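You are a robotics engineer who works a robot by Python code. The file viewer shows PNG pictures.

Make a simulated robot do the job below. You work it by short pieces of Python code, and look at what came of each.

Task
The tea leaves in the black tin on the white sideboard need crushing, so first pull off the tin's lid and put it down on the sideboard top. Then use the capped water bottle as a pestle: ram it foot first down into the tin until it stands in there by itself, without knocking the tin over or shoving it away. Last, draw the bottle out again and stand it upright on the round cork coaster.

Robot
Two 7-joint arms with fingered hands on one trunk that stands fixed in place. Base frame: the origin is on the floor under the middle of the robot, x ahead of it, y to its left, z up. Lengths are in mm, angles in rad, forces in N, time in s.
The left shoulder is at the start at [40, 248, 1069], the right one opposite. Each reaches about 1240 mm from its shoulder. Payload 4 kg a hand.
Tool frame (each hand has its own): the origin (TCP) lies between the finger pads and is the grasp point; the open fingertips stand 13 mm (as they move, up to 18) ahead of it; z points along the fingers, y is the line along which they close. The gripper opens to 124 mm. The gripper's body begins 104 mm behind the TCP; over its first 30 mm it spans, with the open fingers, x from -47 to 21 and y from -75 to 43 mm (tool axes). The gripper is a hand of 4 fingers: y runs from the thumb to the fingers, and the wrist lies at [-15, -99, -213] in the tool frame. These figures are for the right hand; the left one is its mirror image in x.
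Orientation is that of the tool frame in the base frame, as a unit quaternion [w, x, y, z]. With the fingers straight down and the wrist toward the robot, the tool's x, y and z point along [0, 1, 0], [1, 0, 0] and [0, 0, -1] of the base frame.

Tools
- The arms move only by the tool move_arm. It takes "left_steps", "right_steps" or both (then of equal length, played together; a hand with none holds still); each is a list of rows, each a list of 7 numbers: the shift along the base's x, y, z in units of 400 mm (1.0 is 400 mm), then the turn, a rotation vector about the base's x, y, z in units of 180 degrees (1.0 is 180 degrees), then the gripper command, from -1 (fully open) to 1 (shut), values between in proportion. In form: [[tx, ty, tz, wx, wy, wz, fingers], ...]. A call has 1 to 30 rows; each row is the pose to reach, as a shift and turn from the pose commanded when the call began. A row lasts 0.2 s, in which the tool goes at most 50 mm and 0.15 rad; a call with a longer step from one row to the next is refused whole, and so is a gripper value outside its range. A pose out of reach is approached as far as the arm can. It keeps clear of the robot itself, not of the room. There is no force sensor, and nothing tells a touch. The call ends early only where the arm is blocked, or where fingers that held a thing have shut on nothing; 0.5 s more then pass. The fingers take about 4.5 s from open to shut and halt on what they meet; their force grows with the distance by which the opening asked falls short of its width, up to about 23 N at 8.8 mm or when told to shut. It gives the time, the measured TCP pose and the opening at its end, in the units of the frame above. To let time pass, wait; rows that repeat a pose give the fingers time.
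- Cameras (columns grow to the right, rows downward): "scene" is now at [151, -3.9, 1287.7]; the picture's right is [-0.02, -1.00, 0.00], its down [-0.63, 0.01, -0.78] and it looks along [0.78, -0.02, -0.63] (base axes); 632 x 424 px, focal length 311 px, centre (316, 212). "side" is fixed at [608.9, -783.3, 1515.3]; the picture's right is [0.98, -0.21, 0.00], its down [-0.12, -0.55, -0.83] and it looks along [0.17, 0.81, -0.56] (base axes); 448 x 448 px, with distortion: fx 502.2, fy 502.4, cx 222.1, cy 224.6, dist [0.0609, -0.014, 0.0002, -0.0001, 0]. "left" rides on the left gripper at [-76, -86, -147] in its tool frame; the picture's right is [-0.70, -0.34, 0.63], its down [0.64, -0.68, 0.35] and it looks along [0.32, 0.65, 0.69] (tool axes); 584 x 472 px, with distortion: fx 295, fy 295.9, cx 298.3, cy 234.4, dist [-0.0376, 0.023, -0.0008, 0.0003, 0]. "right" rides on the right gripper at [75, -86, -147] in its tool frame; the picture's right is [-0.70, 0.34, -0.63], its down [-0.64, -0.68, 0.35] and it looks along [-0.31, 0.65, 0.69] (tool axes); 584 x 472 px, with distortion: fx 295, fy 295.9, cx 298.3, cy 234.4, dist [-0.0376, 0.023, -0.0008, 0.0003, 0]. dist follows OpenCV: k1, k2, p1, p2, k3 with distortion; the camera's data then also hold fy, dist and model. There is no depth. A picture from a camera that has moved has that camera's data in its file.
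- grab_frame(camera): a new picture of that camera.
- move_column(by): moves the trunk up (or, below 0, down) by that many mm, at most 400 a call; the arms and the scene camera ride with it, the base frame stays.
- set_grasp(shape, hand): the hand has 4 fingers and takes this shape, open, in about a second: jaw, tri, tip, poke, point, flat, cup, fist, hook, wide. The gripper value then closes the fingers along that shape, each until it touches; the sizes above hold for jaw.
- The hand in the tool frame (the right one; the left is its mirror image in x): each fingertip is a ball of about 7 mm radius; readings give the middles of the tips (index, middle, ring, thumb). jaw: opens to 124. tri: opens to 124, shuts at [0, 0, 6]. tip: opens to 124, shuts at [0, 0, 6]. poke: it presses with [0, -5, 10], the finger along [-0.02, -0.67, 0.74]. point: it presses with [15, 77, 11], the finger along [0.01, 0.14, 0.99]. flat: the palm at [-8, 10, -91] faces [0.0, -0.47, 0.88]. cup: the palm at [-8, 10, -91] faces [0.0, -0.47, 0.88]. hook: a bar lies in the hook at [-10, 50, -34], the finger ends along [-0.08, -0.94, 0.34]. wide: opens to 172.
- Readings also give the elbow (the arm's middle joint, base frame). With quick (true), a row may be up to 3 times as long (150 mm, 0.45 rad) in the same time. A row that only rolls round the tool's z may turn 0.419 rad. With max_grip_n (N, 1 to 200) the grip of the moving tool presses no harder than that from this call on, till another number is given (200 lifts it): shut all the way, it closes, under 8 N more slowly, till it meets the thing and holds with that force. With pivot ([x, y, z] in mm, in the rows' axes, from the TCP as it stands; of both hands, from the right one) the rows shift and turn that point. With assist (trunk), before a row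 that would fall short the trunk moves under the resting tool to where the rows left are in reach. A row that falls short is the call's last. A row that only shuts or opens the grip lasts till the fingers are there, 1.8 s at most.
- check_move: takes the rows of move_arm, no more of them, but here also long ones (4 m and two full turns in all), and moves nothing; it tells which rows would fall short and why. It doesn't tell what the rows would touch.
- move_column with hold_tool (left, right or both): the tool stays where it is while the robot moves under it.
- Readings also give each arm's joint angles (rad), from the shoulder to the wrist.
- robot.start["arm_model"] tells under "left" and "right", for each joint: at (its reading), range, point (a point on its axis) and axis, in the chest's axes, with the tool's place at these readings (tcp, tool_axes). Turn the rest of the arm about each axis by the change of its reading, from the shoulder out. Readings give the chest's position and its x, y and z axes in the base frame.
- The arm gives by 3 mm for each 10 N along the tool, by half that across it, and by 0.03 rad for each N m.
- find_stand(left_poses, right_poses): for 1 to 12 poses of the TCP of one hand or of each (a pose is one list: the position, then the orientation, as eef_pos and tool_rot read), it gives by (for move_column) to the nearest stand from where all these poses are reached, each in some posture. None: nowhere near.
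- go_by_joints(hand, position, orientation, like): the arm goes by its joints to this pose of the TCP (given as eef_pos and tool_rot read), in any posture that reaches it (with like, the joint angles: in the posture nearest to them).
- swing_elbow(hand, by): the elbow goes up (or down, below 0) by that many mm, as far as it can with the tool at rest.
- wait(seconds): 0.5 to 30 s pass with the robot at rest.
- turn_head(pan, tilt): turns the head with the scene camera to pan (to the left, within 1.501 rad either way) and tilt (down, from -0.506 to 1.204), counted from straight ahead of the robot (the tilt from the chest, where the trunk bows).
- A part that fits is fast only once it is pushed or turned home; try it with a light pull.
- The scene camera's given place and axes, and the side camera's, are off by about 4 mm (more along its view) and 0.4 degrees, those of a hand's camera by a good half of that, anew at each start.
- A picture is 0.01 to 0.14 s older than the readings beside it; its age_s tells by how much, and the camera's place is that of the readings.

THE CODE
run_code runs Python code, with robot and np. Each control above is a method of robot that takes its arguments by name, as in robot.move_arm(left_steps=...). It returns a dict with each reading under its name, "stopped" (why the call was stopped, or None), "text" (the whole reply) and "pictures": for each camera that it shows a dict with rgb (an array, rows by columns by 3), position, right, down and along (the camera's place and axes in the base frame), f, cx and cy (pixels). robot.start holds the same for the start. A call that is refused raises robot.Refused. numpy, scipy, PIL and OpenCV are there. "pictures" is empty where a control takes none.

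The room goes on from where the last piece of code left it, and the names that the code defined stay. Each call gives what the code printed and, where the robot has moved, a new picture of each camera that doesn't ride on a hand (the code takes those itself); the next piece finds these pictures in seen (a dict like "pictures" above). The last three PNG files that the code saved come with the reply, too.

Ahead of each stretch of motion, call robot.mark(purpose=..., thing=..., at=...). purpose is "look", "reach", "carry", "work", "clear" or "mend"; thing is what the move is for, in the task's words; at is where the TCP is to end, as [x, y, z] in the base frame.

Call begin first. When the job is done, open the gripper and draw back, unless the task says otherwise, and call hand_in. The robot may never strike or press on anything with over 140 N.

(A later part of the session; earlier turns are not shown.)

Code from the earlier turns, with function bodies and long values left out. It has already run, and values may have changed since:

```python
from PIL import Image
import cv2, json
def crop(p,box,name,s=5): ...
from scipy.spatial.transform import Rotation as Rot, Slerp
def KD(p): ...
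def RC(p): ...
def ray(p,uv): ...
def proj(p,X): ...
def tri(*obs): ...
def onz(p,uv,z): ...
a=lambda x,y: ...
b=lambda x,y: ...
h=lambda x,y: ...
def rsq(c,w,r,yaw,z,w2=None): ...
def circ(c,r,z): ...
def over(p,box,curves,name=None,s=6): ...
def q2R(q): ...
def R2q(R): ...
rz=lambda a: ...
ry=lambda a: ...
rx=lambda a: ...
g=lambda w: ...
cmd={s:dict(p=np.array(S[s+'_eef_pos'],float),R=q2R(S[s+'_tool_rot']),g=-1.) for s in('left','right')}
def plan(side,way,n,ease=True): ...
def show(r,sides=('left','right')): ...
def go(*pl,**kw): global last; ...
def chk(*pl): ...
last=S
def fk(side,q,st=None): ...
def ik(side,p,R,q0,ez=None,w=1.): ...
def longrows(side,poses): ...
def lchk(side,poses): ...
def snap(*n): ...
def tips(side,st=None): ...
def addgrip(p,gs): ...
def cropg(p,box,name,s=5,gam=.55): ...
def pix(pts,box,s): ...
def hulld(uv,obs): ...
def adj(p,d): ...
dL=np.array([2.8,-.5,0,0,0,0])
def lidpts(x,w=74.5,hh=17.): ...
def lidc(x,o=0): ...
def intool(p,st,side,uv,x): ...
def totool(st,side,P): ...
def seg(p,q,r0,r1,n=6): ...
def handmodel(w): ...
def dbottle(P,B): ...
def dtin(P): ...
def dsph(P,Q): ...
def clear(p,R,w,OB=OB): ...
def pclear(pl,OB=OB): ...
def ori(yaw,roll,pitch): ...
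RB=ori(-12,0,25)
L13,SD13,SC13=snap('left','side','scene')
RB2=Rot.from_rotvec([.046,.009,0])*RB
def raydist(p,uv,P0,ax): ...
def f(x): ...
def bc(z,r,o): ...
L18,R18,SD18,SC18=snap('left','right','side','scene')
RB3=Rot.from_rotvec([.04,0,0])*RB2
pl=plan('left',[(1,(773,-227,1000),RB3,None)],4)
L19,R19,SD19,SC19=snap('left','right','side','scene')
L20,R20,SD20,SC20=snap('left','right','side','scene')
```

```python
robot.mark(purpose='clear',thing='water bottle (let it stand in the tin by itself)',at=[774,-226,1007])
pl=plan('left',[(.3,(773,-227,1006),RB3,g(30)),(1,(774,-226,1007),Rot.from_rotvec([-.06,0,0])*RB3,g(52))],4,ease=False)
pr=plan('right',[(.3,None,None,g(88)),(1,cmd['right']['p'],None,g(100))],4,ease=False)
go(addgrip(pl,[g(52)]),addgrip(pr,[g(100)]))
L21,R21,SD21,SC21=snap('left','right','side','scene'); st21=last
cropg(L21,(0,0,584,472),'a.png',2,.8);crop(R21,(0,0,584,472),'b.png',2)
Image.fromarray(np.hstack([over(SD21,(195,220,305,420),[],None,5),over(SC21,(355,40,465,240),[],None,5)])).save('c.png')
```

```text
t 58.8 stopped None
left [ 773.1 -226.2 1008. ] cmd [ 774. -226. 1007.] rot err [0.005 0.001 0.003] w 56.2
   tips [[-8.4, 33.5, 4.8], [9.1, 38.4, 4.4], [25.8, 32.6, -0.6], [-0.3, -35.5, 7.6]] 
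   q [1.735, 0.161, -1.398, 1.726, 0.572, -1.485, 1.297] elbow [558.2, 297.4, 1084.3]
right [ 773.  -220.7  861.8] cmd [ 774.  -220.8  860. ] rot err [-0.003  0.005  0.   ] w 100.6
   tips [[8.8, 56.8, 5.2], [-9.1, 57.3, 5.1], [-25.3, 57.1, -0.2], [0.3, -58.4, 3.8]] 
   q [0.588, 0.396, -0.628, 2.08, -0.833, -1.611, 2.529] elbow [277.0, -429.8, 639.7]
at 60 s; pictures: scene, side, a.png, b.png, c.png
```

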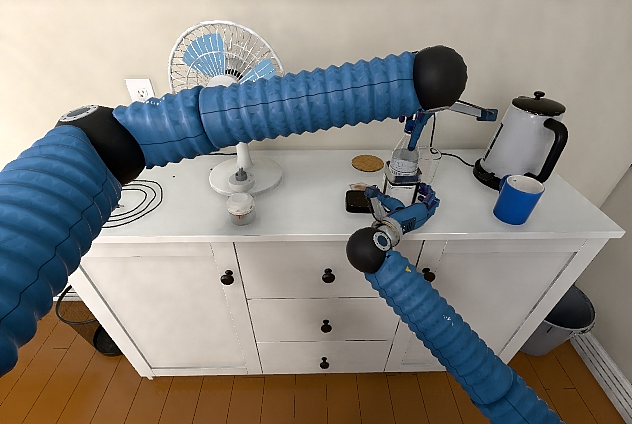

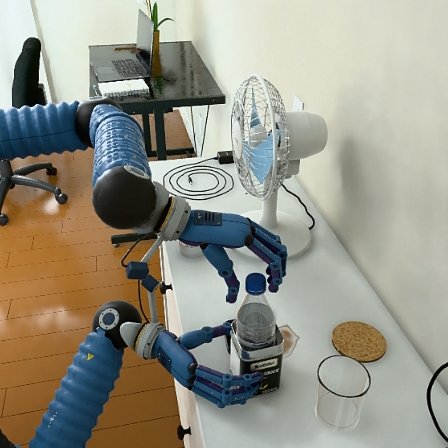

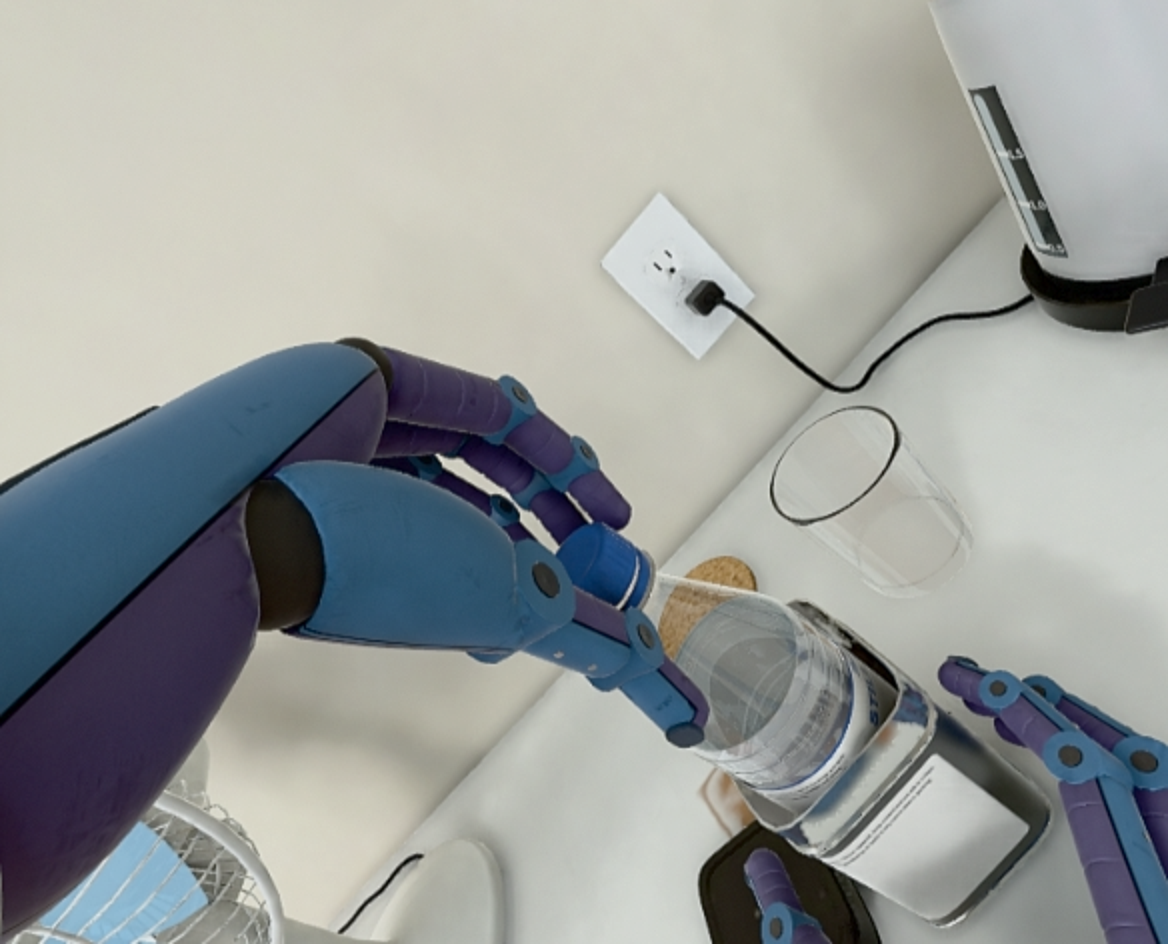

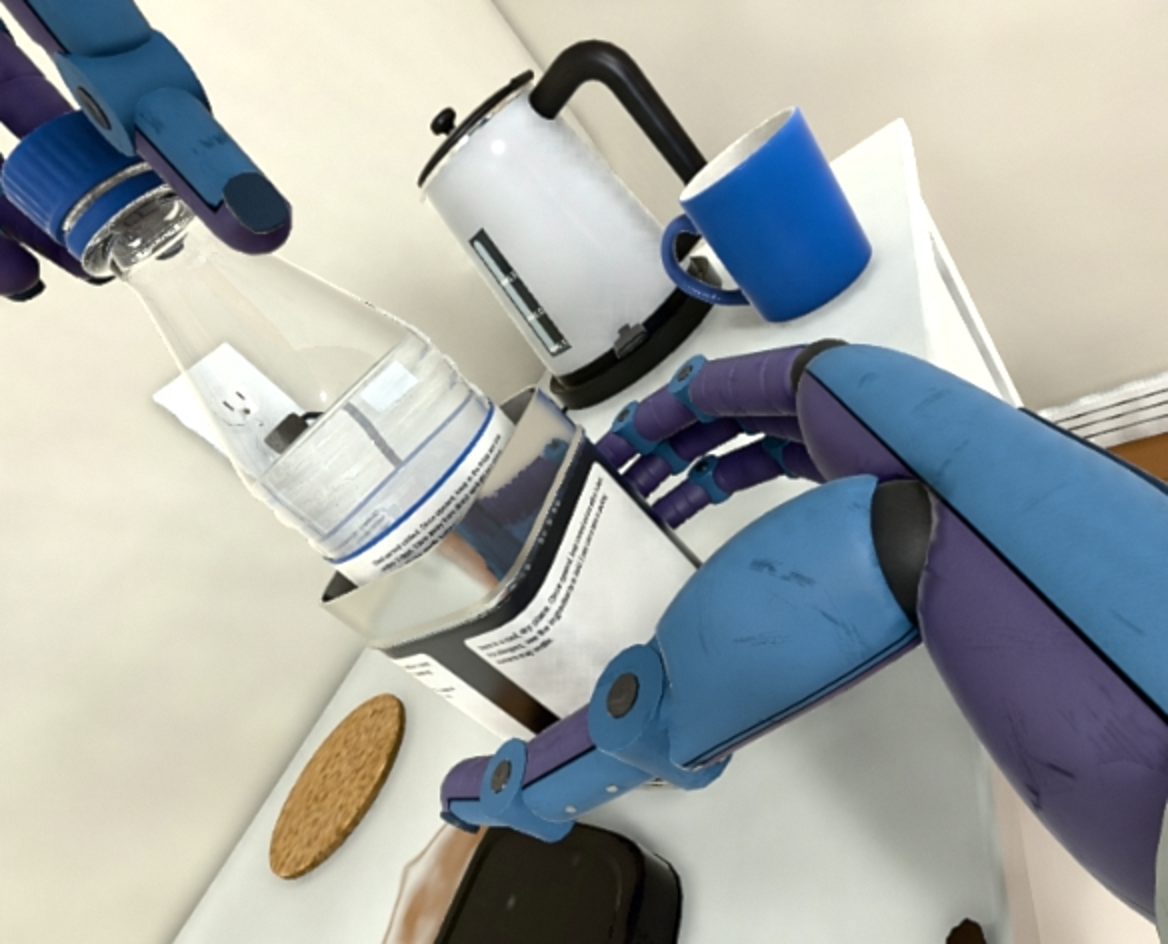

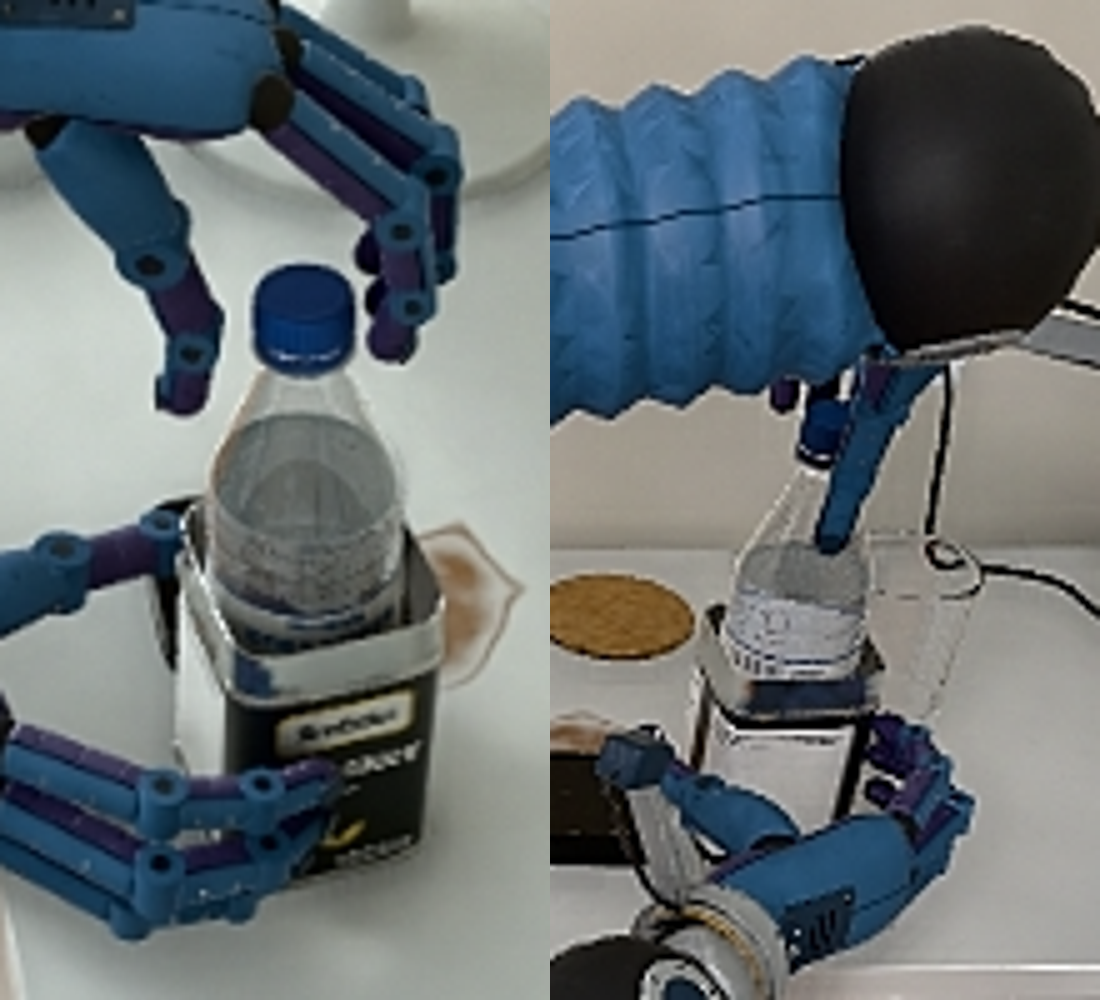

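```python
L22,R22,SD22,SC22=snap('left','right','side','scene')
def capc(p,box):
    im=np.asarray(p['rgb']).astype(float)[box[1]:box[3],box[0]:box[2]]
    m=(im[...,2]>1.45*im[...,1]+4)&(im[...,2]>2.2*im[...,0])&(im[...,2]>45)
    n,l,st,ce=cv2.connectedComponentsWithStats(m.astype(np.uint8));k=1+st[1:,4].argmax();return ce[k]+box[:2],st[k]
print(capc(SD21,(244,268,268,300)),capc(SD22,(244,268,268,300)),capc(SD13,(218,212,241,240)))
print('leaf',onz(R22,h(968,940),803))
Bt=np.array([780.5,-222.5]);zt=1025
cur=[circ(Bt,15.3,zt),circ(Bt,16,zt-20),rsq((786,-223),72,13,.06,912)]+[t[None] for t in tips('left')]
over(adj(L22,dL),(230,180,584,472),cur,'a.png',3);over(R22,(0,0,400,400),cur,'b.png',3)
Image.fromarray(np.hstack([over(SD22,(205,250,305,400),cur,None,7),over(SC22,(355,90,455,240),cur,None,7)])).save('c.png')
```

```text
(array([255.127, 282.934]), array([  2,   5,  19,  21, 332], dtype=int32)) (array([254.985, 282.97 ]), array([  2,   5,  19,  21, 332], dtype=int32)) (array([228.955, 224.876]), array([  4,   6,  16,  16, 202], dtype=int32))
leaf [ 684.721 -166.22   803.   ]
at 63 s; pictures: a.png, b.png, c.png
```

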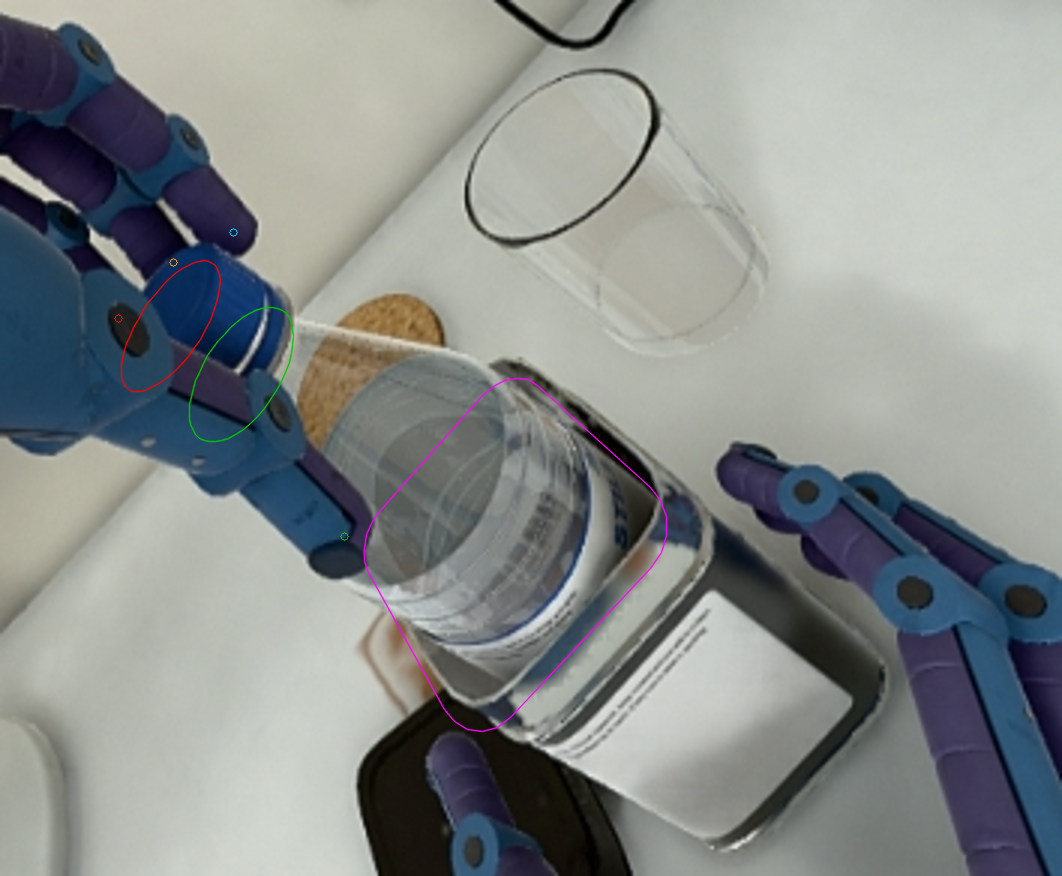

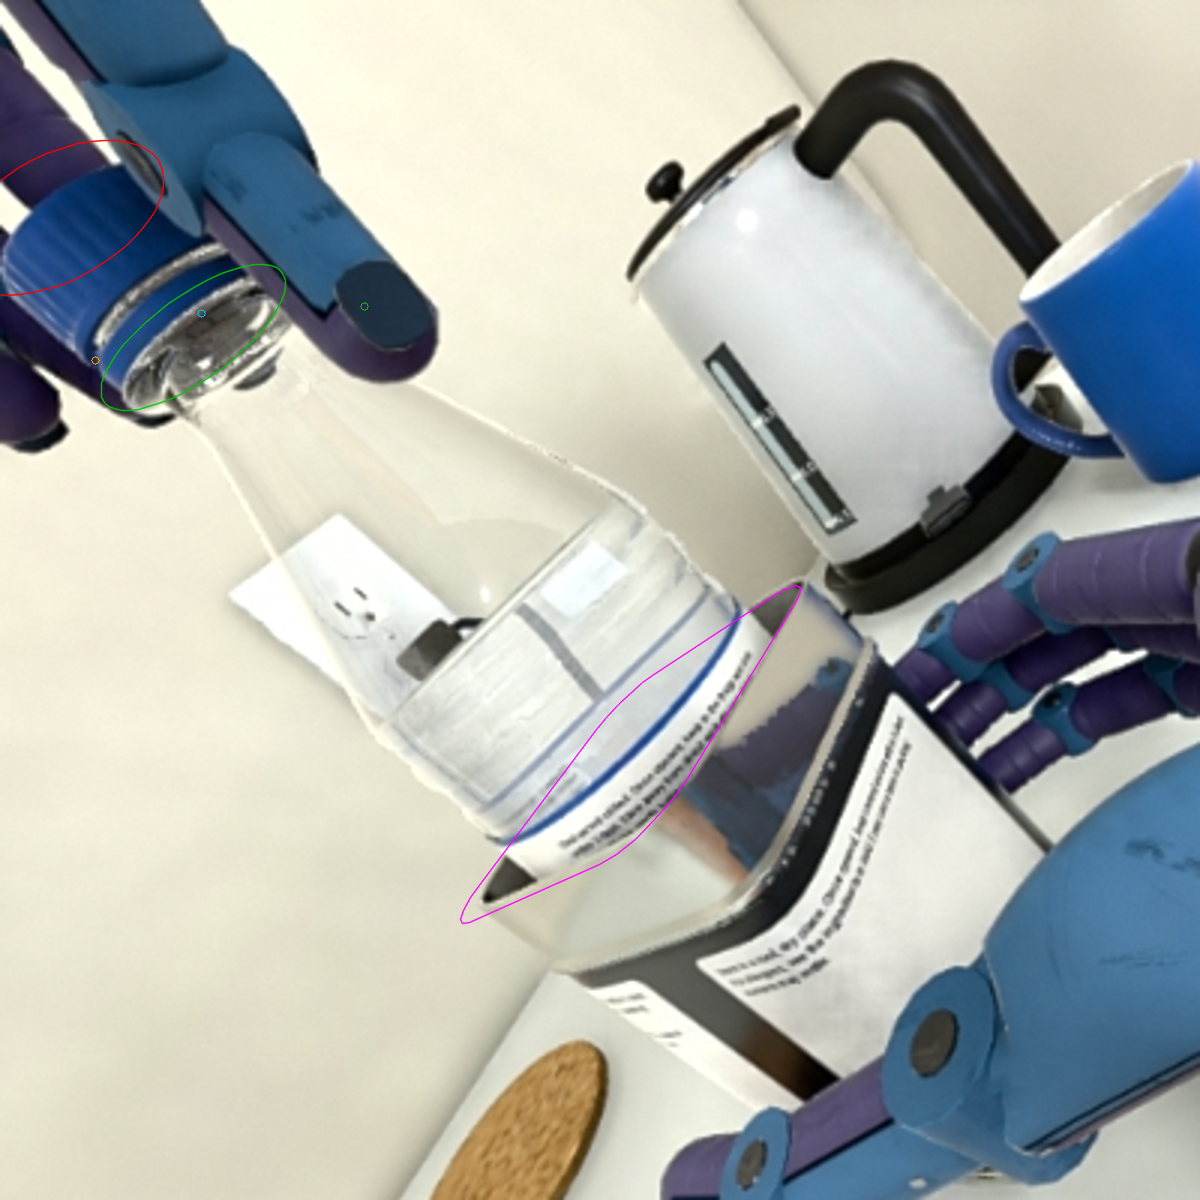

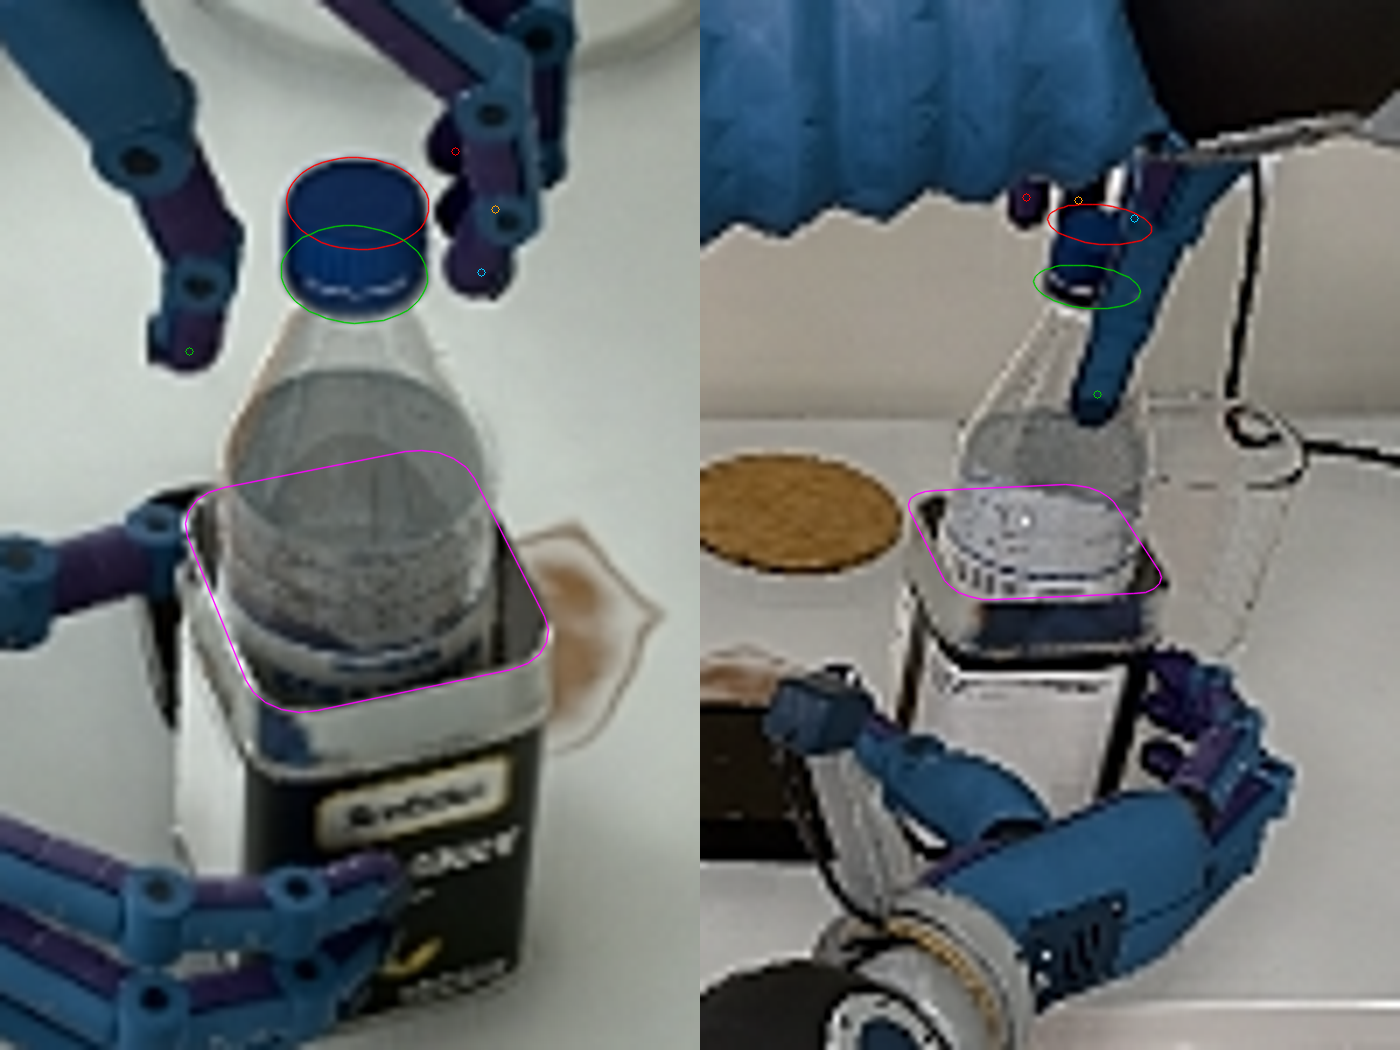

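```python
RB4=Rot.from_rotvec([.072,.009,0])*RB
robot.mark(purpose='reach',thing='water bottle (left hand) and black tin (right hand)',at=[775,-224,1005])
pl=plan('left',[(1,(775,-224,1005),RB4,g(44))],3)
pr=plan('right',[(1,cmd['right']['p']+[3,3,0],None,g(90))],3)
go(addgrip(pl,[g(12)]),addgrip(pr,[g(78)]))
if 22<last['left_grip_width']<34:
    robot.mark(purpose='work',thing='water bottle (draw it out of the tin)',at=[778,-225,1135])
    go(plan('left',[(1,(777.5,-224.5,1022),None,None)],3))
L23,R23,SD23,SC23=snap('left','right','side','scene'); st23=last
cropg(L23,(270,220,570,472),'a.png',4,.8);crop(R23,(0,0,584,472),'b.png',2)
Image.fromarray(np.hstack([over(SD23,(195,220,305,420),[],None,5),over(SC23,(355,40,465,240),[],None,5)])).save('c.png')
```

```text
t 65.4 stopped None
left [ 774.1 -224.1 1004.2] cmd [ 775. -224. 1005.] rot err [ 0.005  0.007 -0.   ] w 27.2
   tips [[-7.8, 19.9, 5.3], [8.9, 25.4, 5.0], [24.7, 17.4, 0.2], [-0.2, -17.3, 8.0]] 
   q [1.744, 0.152, -1.41, 1.714, 0.586, -1.503, 1.265] elbow [560.3, 289.6, 1091.0]
right [ 775.3 -217.4  862.2] cmd [ 777.  -217.8  860. ] rot err [-0.003  0.001  0.   ] w 86.9
   tips [[7.9, 48.5, 5.1], [-8.9, 49.6, 5.6], [-26.1, 49.8, -0.2], [-0.4, -41.5, 6.6]] 
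   q [0.593, 0.389, -0.632, 2.073, -0.836, -1.609, 2.527] elbow [280.6, -424.1, 643.6]
t 66.7 stopped None
left [ 776.3 -224.4 1021.9] cmd [ 777.5 -224.5 1022. ] rot err [-0.002  0.001  0.003] w 25.5
   tips [[-9.1, 19.1, 4.1], [8.5, 23.9, 6.4], [24.9, 18.3, -0.1], [1.3, -17.2, 8.5]] 
   q [1.772, 0.152, -1.401, 1.705, 0.607, -1.499, 1.26] elbow [559.6, 290.7, 1099.8]
right [ 777.  -218.4  861.4] cmd [ 777.  -217.8  860. ] rot err [-0.003  0.005 -0.002] w 87.4
   tips [[8.5, 49.8, 4.6], [-8.9, 49.6, 5.6], [-25.9, 50.8, 1.3], [-0.4, -41.5, 6.6]] 
   q [0.597, 0.389, -0.63, 2.075, -0.834, -1.609, 2.524] elbow [279.1, -426.8, 641.4]
at 68 s; pictures: scene, side, a.png, b.png, c.png
```

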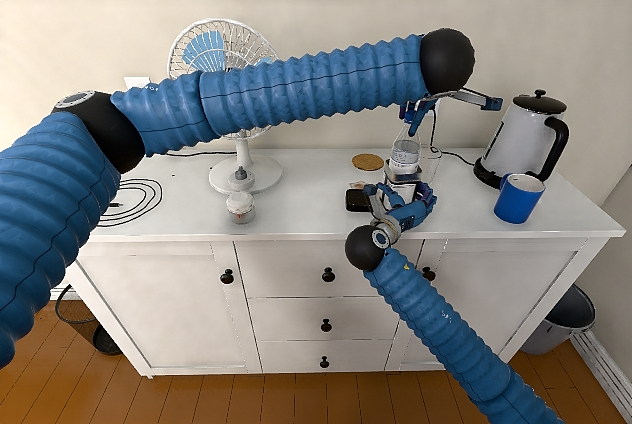

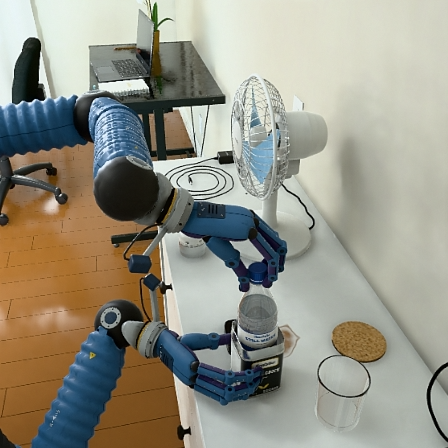

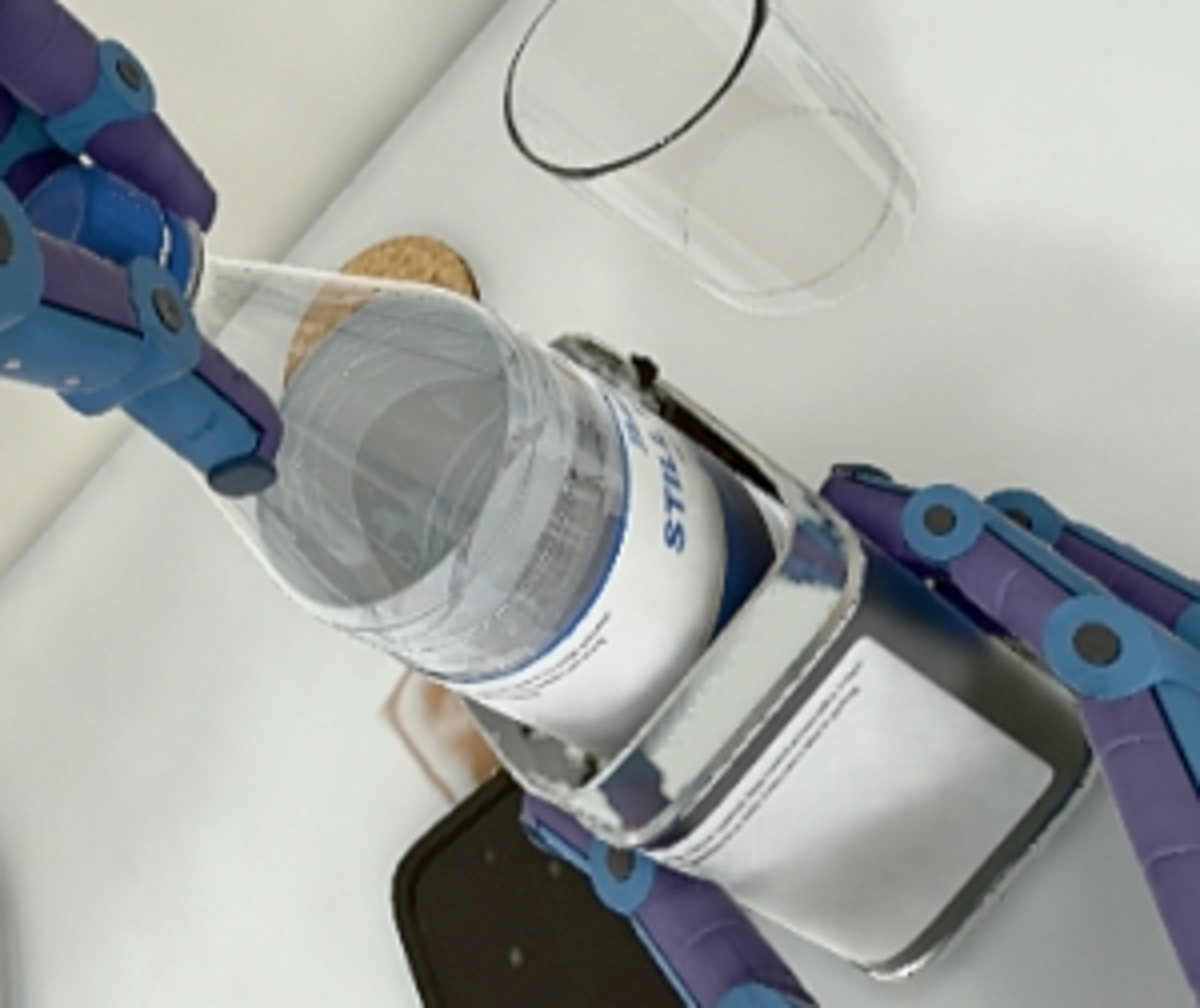

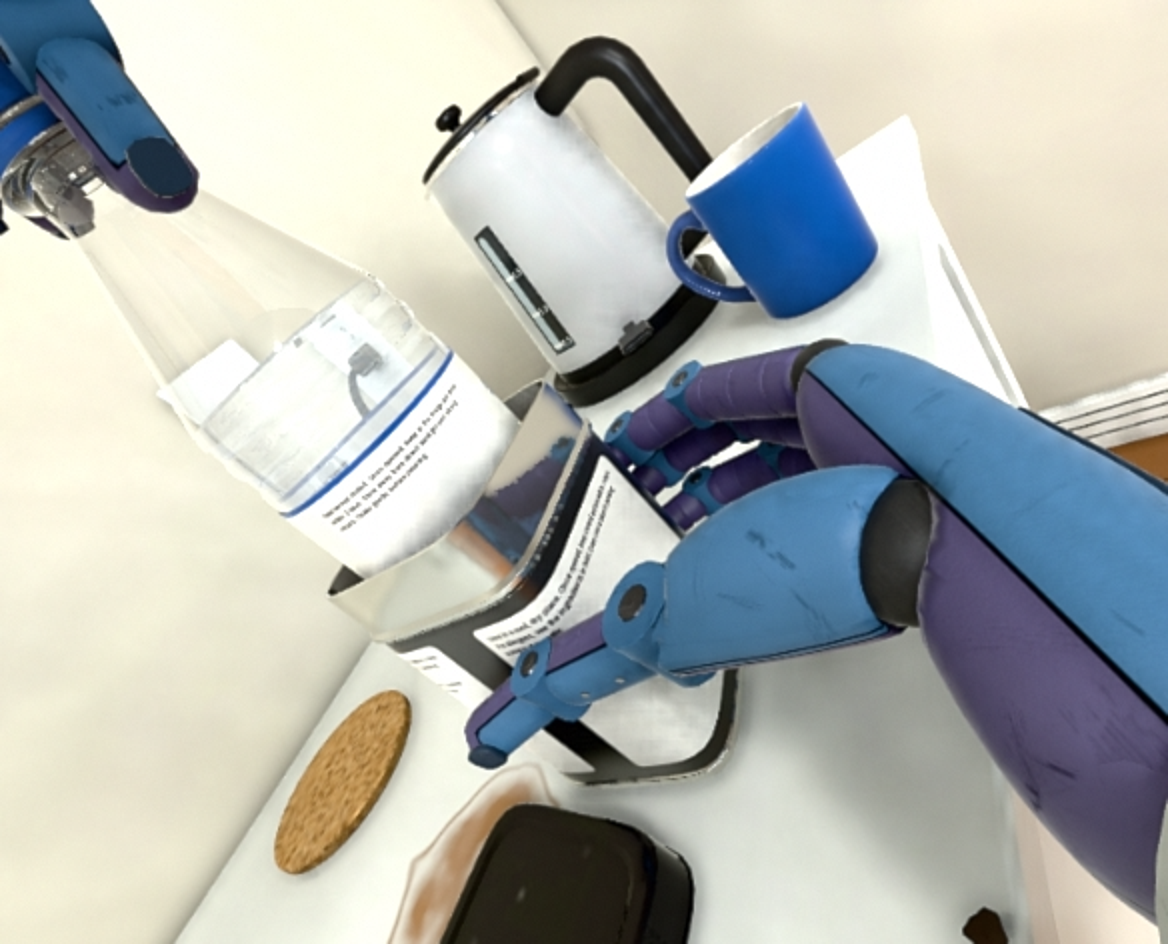

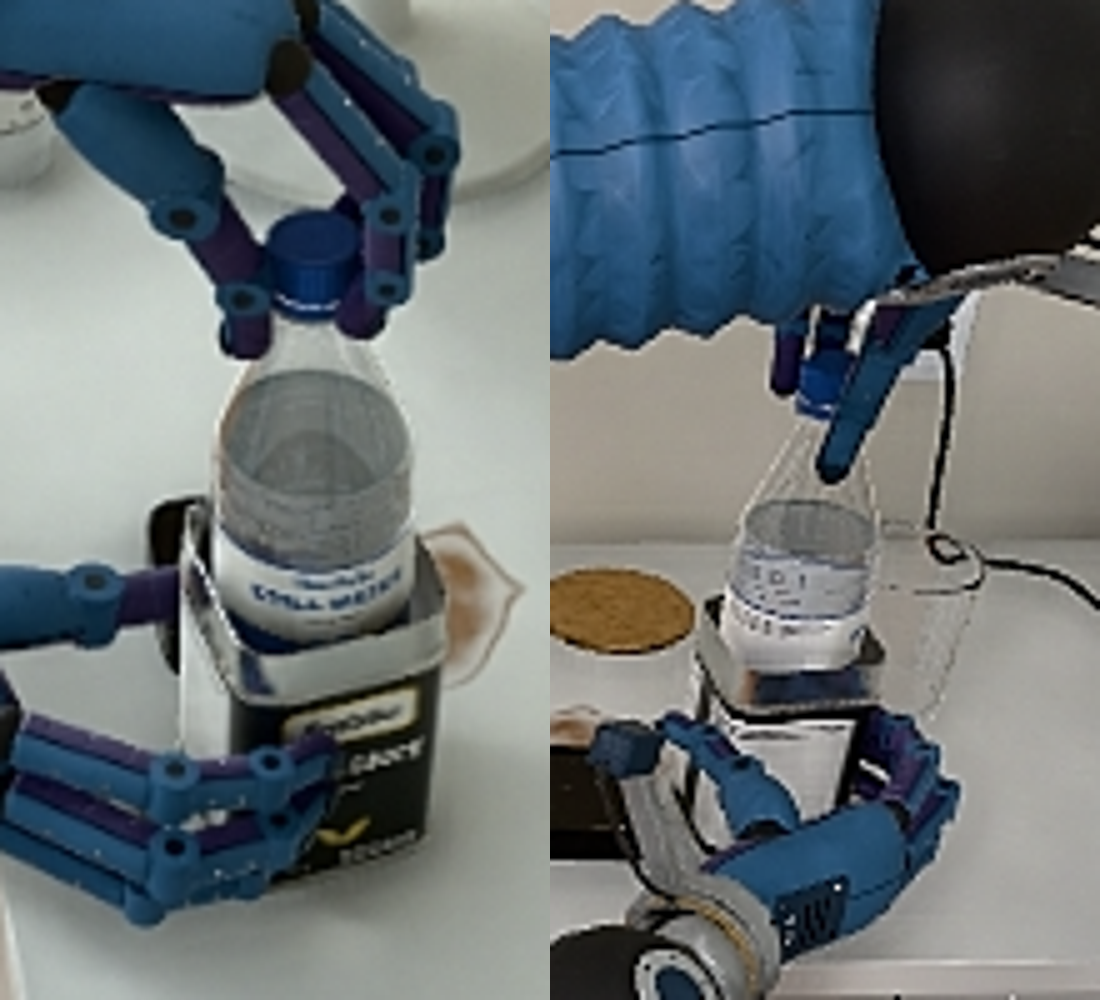

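```python
robot.mark(purpose='carry',thing='water bottle (out of the tin, to the round cork coaster)',at=[995,-184,1002])
pl=plan('left',[(.32,(778.5,-224.5,1112),None,None),(.42,(790,-222,1138),None,None),(.65,(890,-203,1130),None,None),(.88,(985,-186,1060),None,None),(1,(995,-184,1024),None,None)],22)
p0=cmd['right']['p']
pr=plan('right',[(.42,None,None,g(78)),(.65,p0,None,g(106)),(1,(712,-216,870),None,g(106))],22)
print(pl['dp'],pr['dp'])
go(pl,pr)
L24,R24,SD24,SC24=snap('left','right','side','scene'); st24=last
cropg(L24,(0,0,584,472),'a.png',2,.8);crop(R24,(0,0,584,472),'b.png',2)
Image.fromarray(np.hstack([over(SD24,(300,200,420,400),[],None,5),over(SC24,(320,40,440,240),[],None,5)])).save('c.png')
```

```text
34.40689668658154 10.031297110270044
t 72.8 stopped None
left [ 994.  -184.3 1024.7] cmd [ 995. -184. 1024.] rot err [0.002 0.001 0.   ] w 22.8
   tips [[-7.8, 20.0, 5.4], [9.6, 24.7, 5.5], [25.1, 17.0, -0.2], [0.6, -15.2, 7.3]] 
   q [1.752, 0.086, -1.372, 1.166, 0.653, -1.126, 0.949] elbow [564.8, 258.8, 1094.0]
right [ 711.5 -216.6  871. ] cmd [ 712. -216.  870.] rot err [0.    0.005 0.   ] w 108.8
   tips [[7.1, 59.1, 5.1], [-8.6, 60.4, 5.0], [-25.7, 60.8, 1.0], [-0.6, -60.0, 4.2]] 
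   q [0.531, 0.417, -0.648, 2.222, -0.873, -1.686, 2.482] elbow [251.6, -440.3, 630.4]
at 73 s; pictures: scene, side, a.png, b.png, c.png
```

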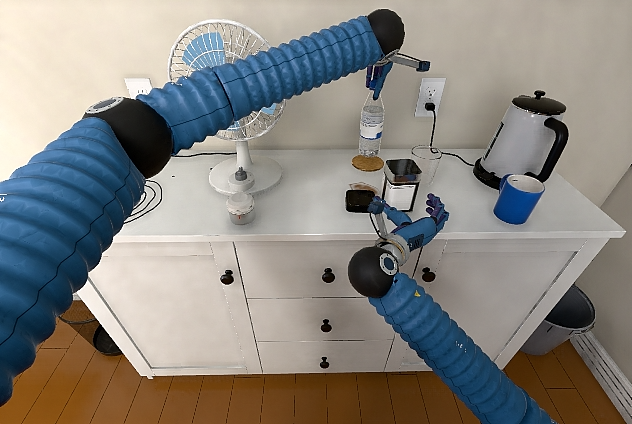

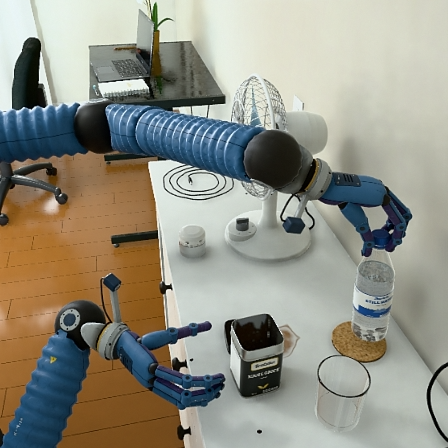

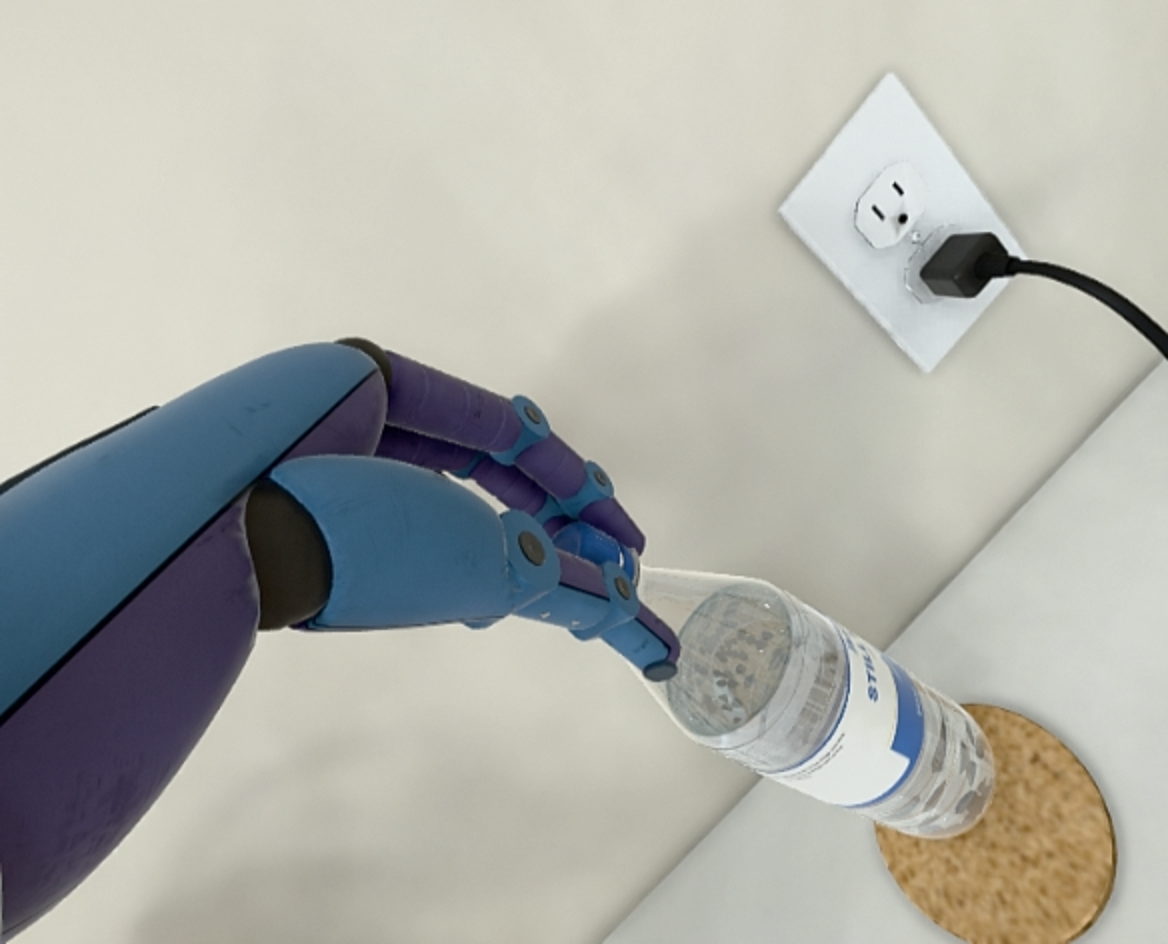

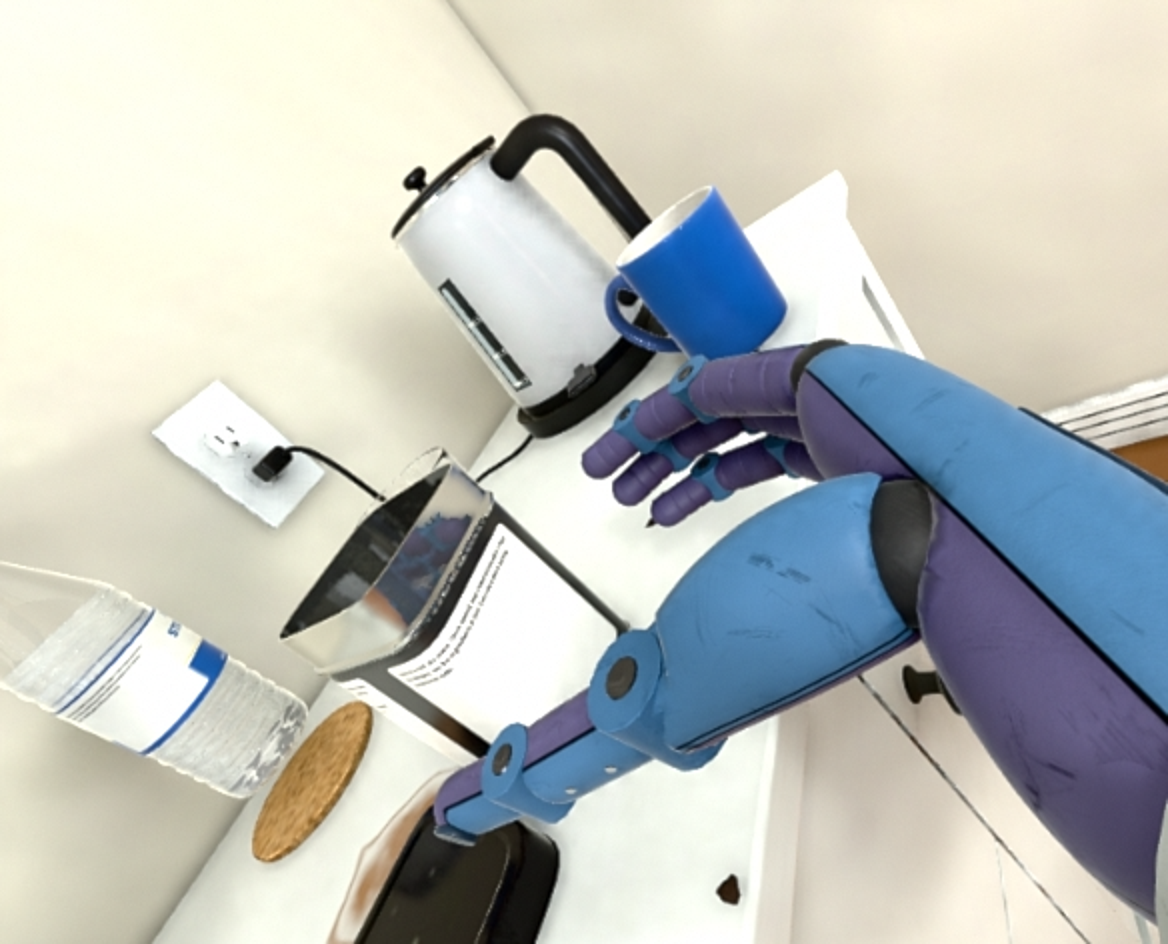

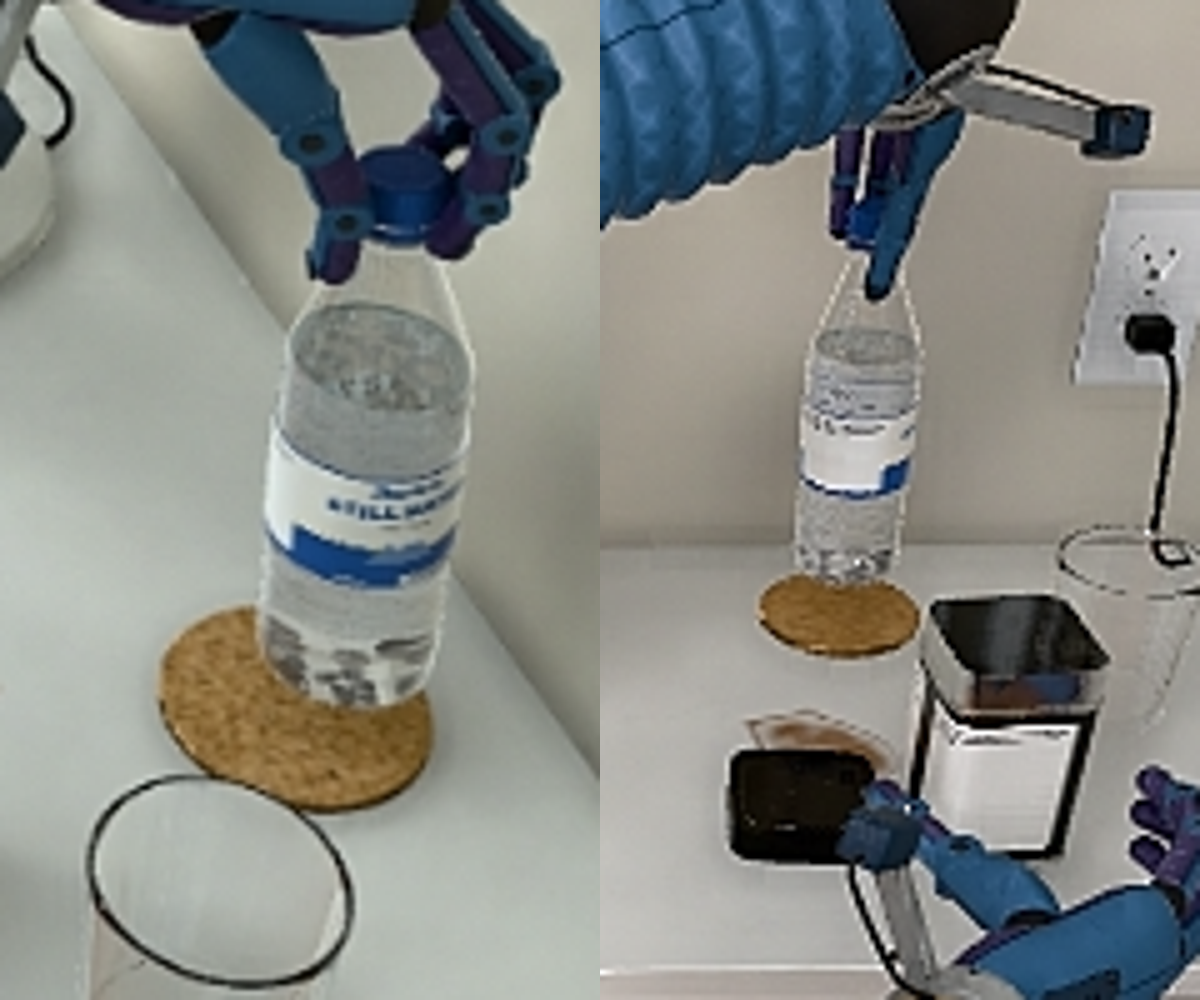

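```python
L25,R25,SD25,SC25=snap('left','right','side','scene')
Image.fromarray(np.hstack([over(p,(85,320,175,420),[],None,7) for p in(R24,R25)])).save('a.png')
crop(L25,(320,275,520,435),'b.png',6)
cropg(SD25,(170,270,420,448),'c.png',5,.7)
```

```text
at 73 s; pictures: a.png, b.png, c.png
```

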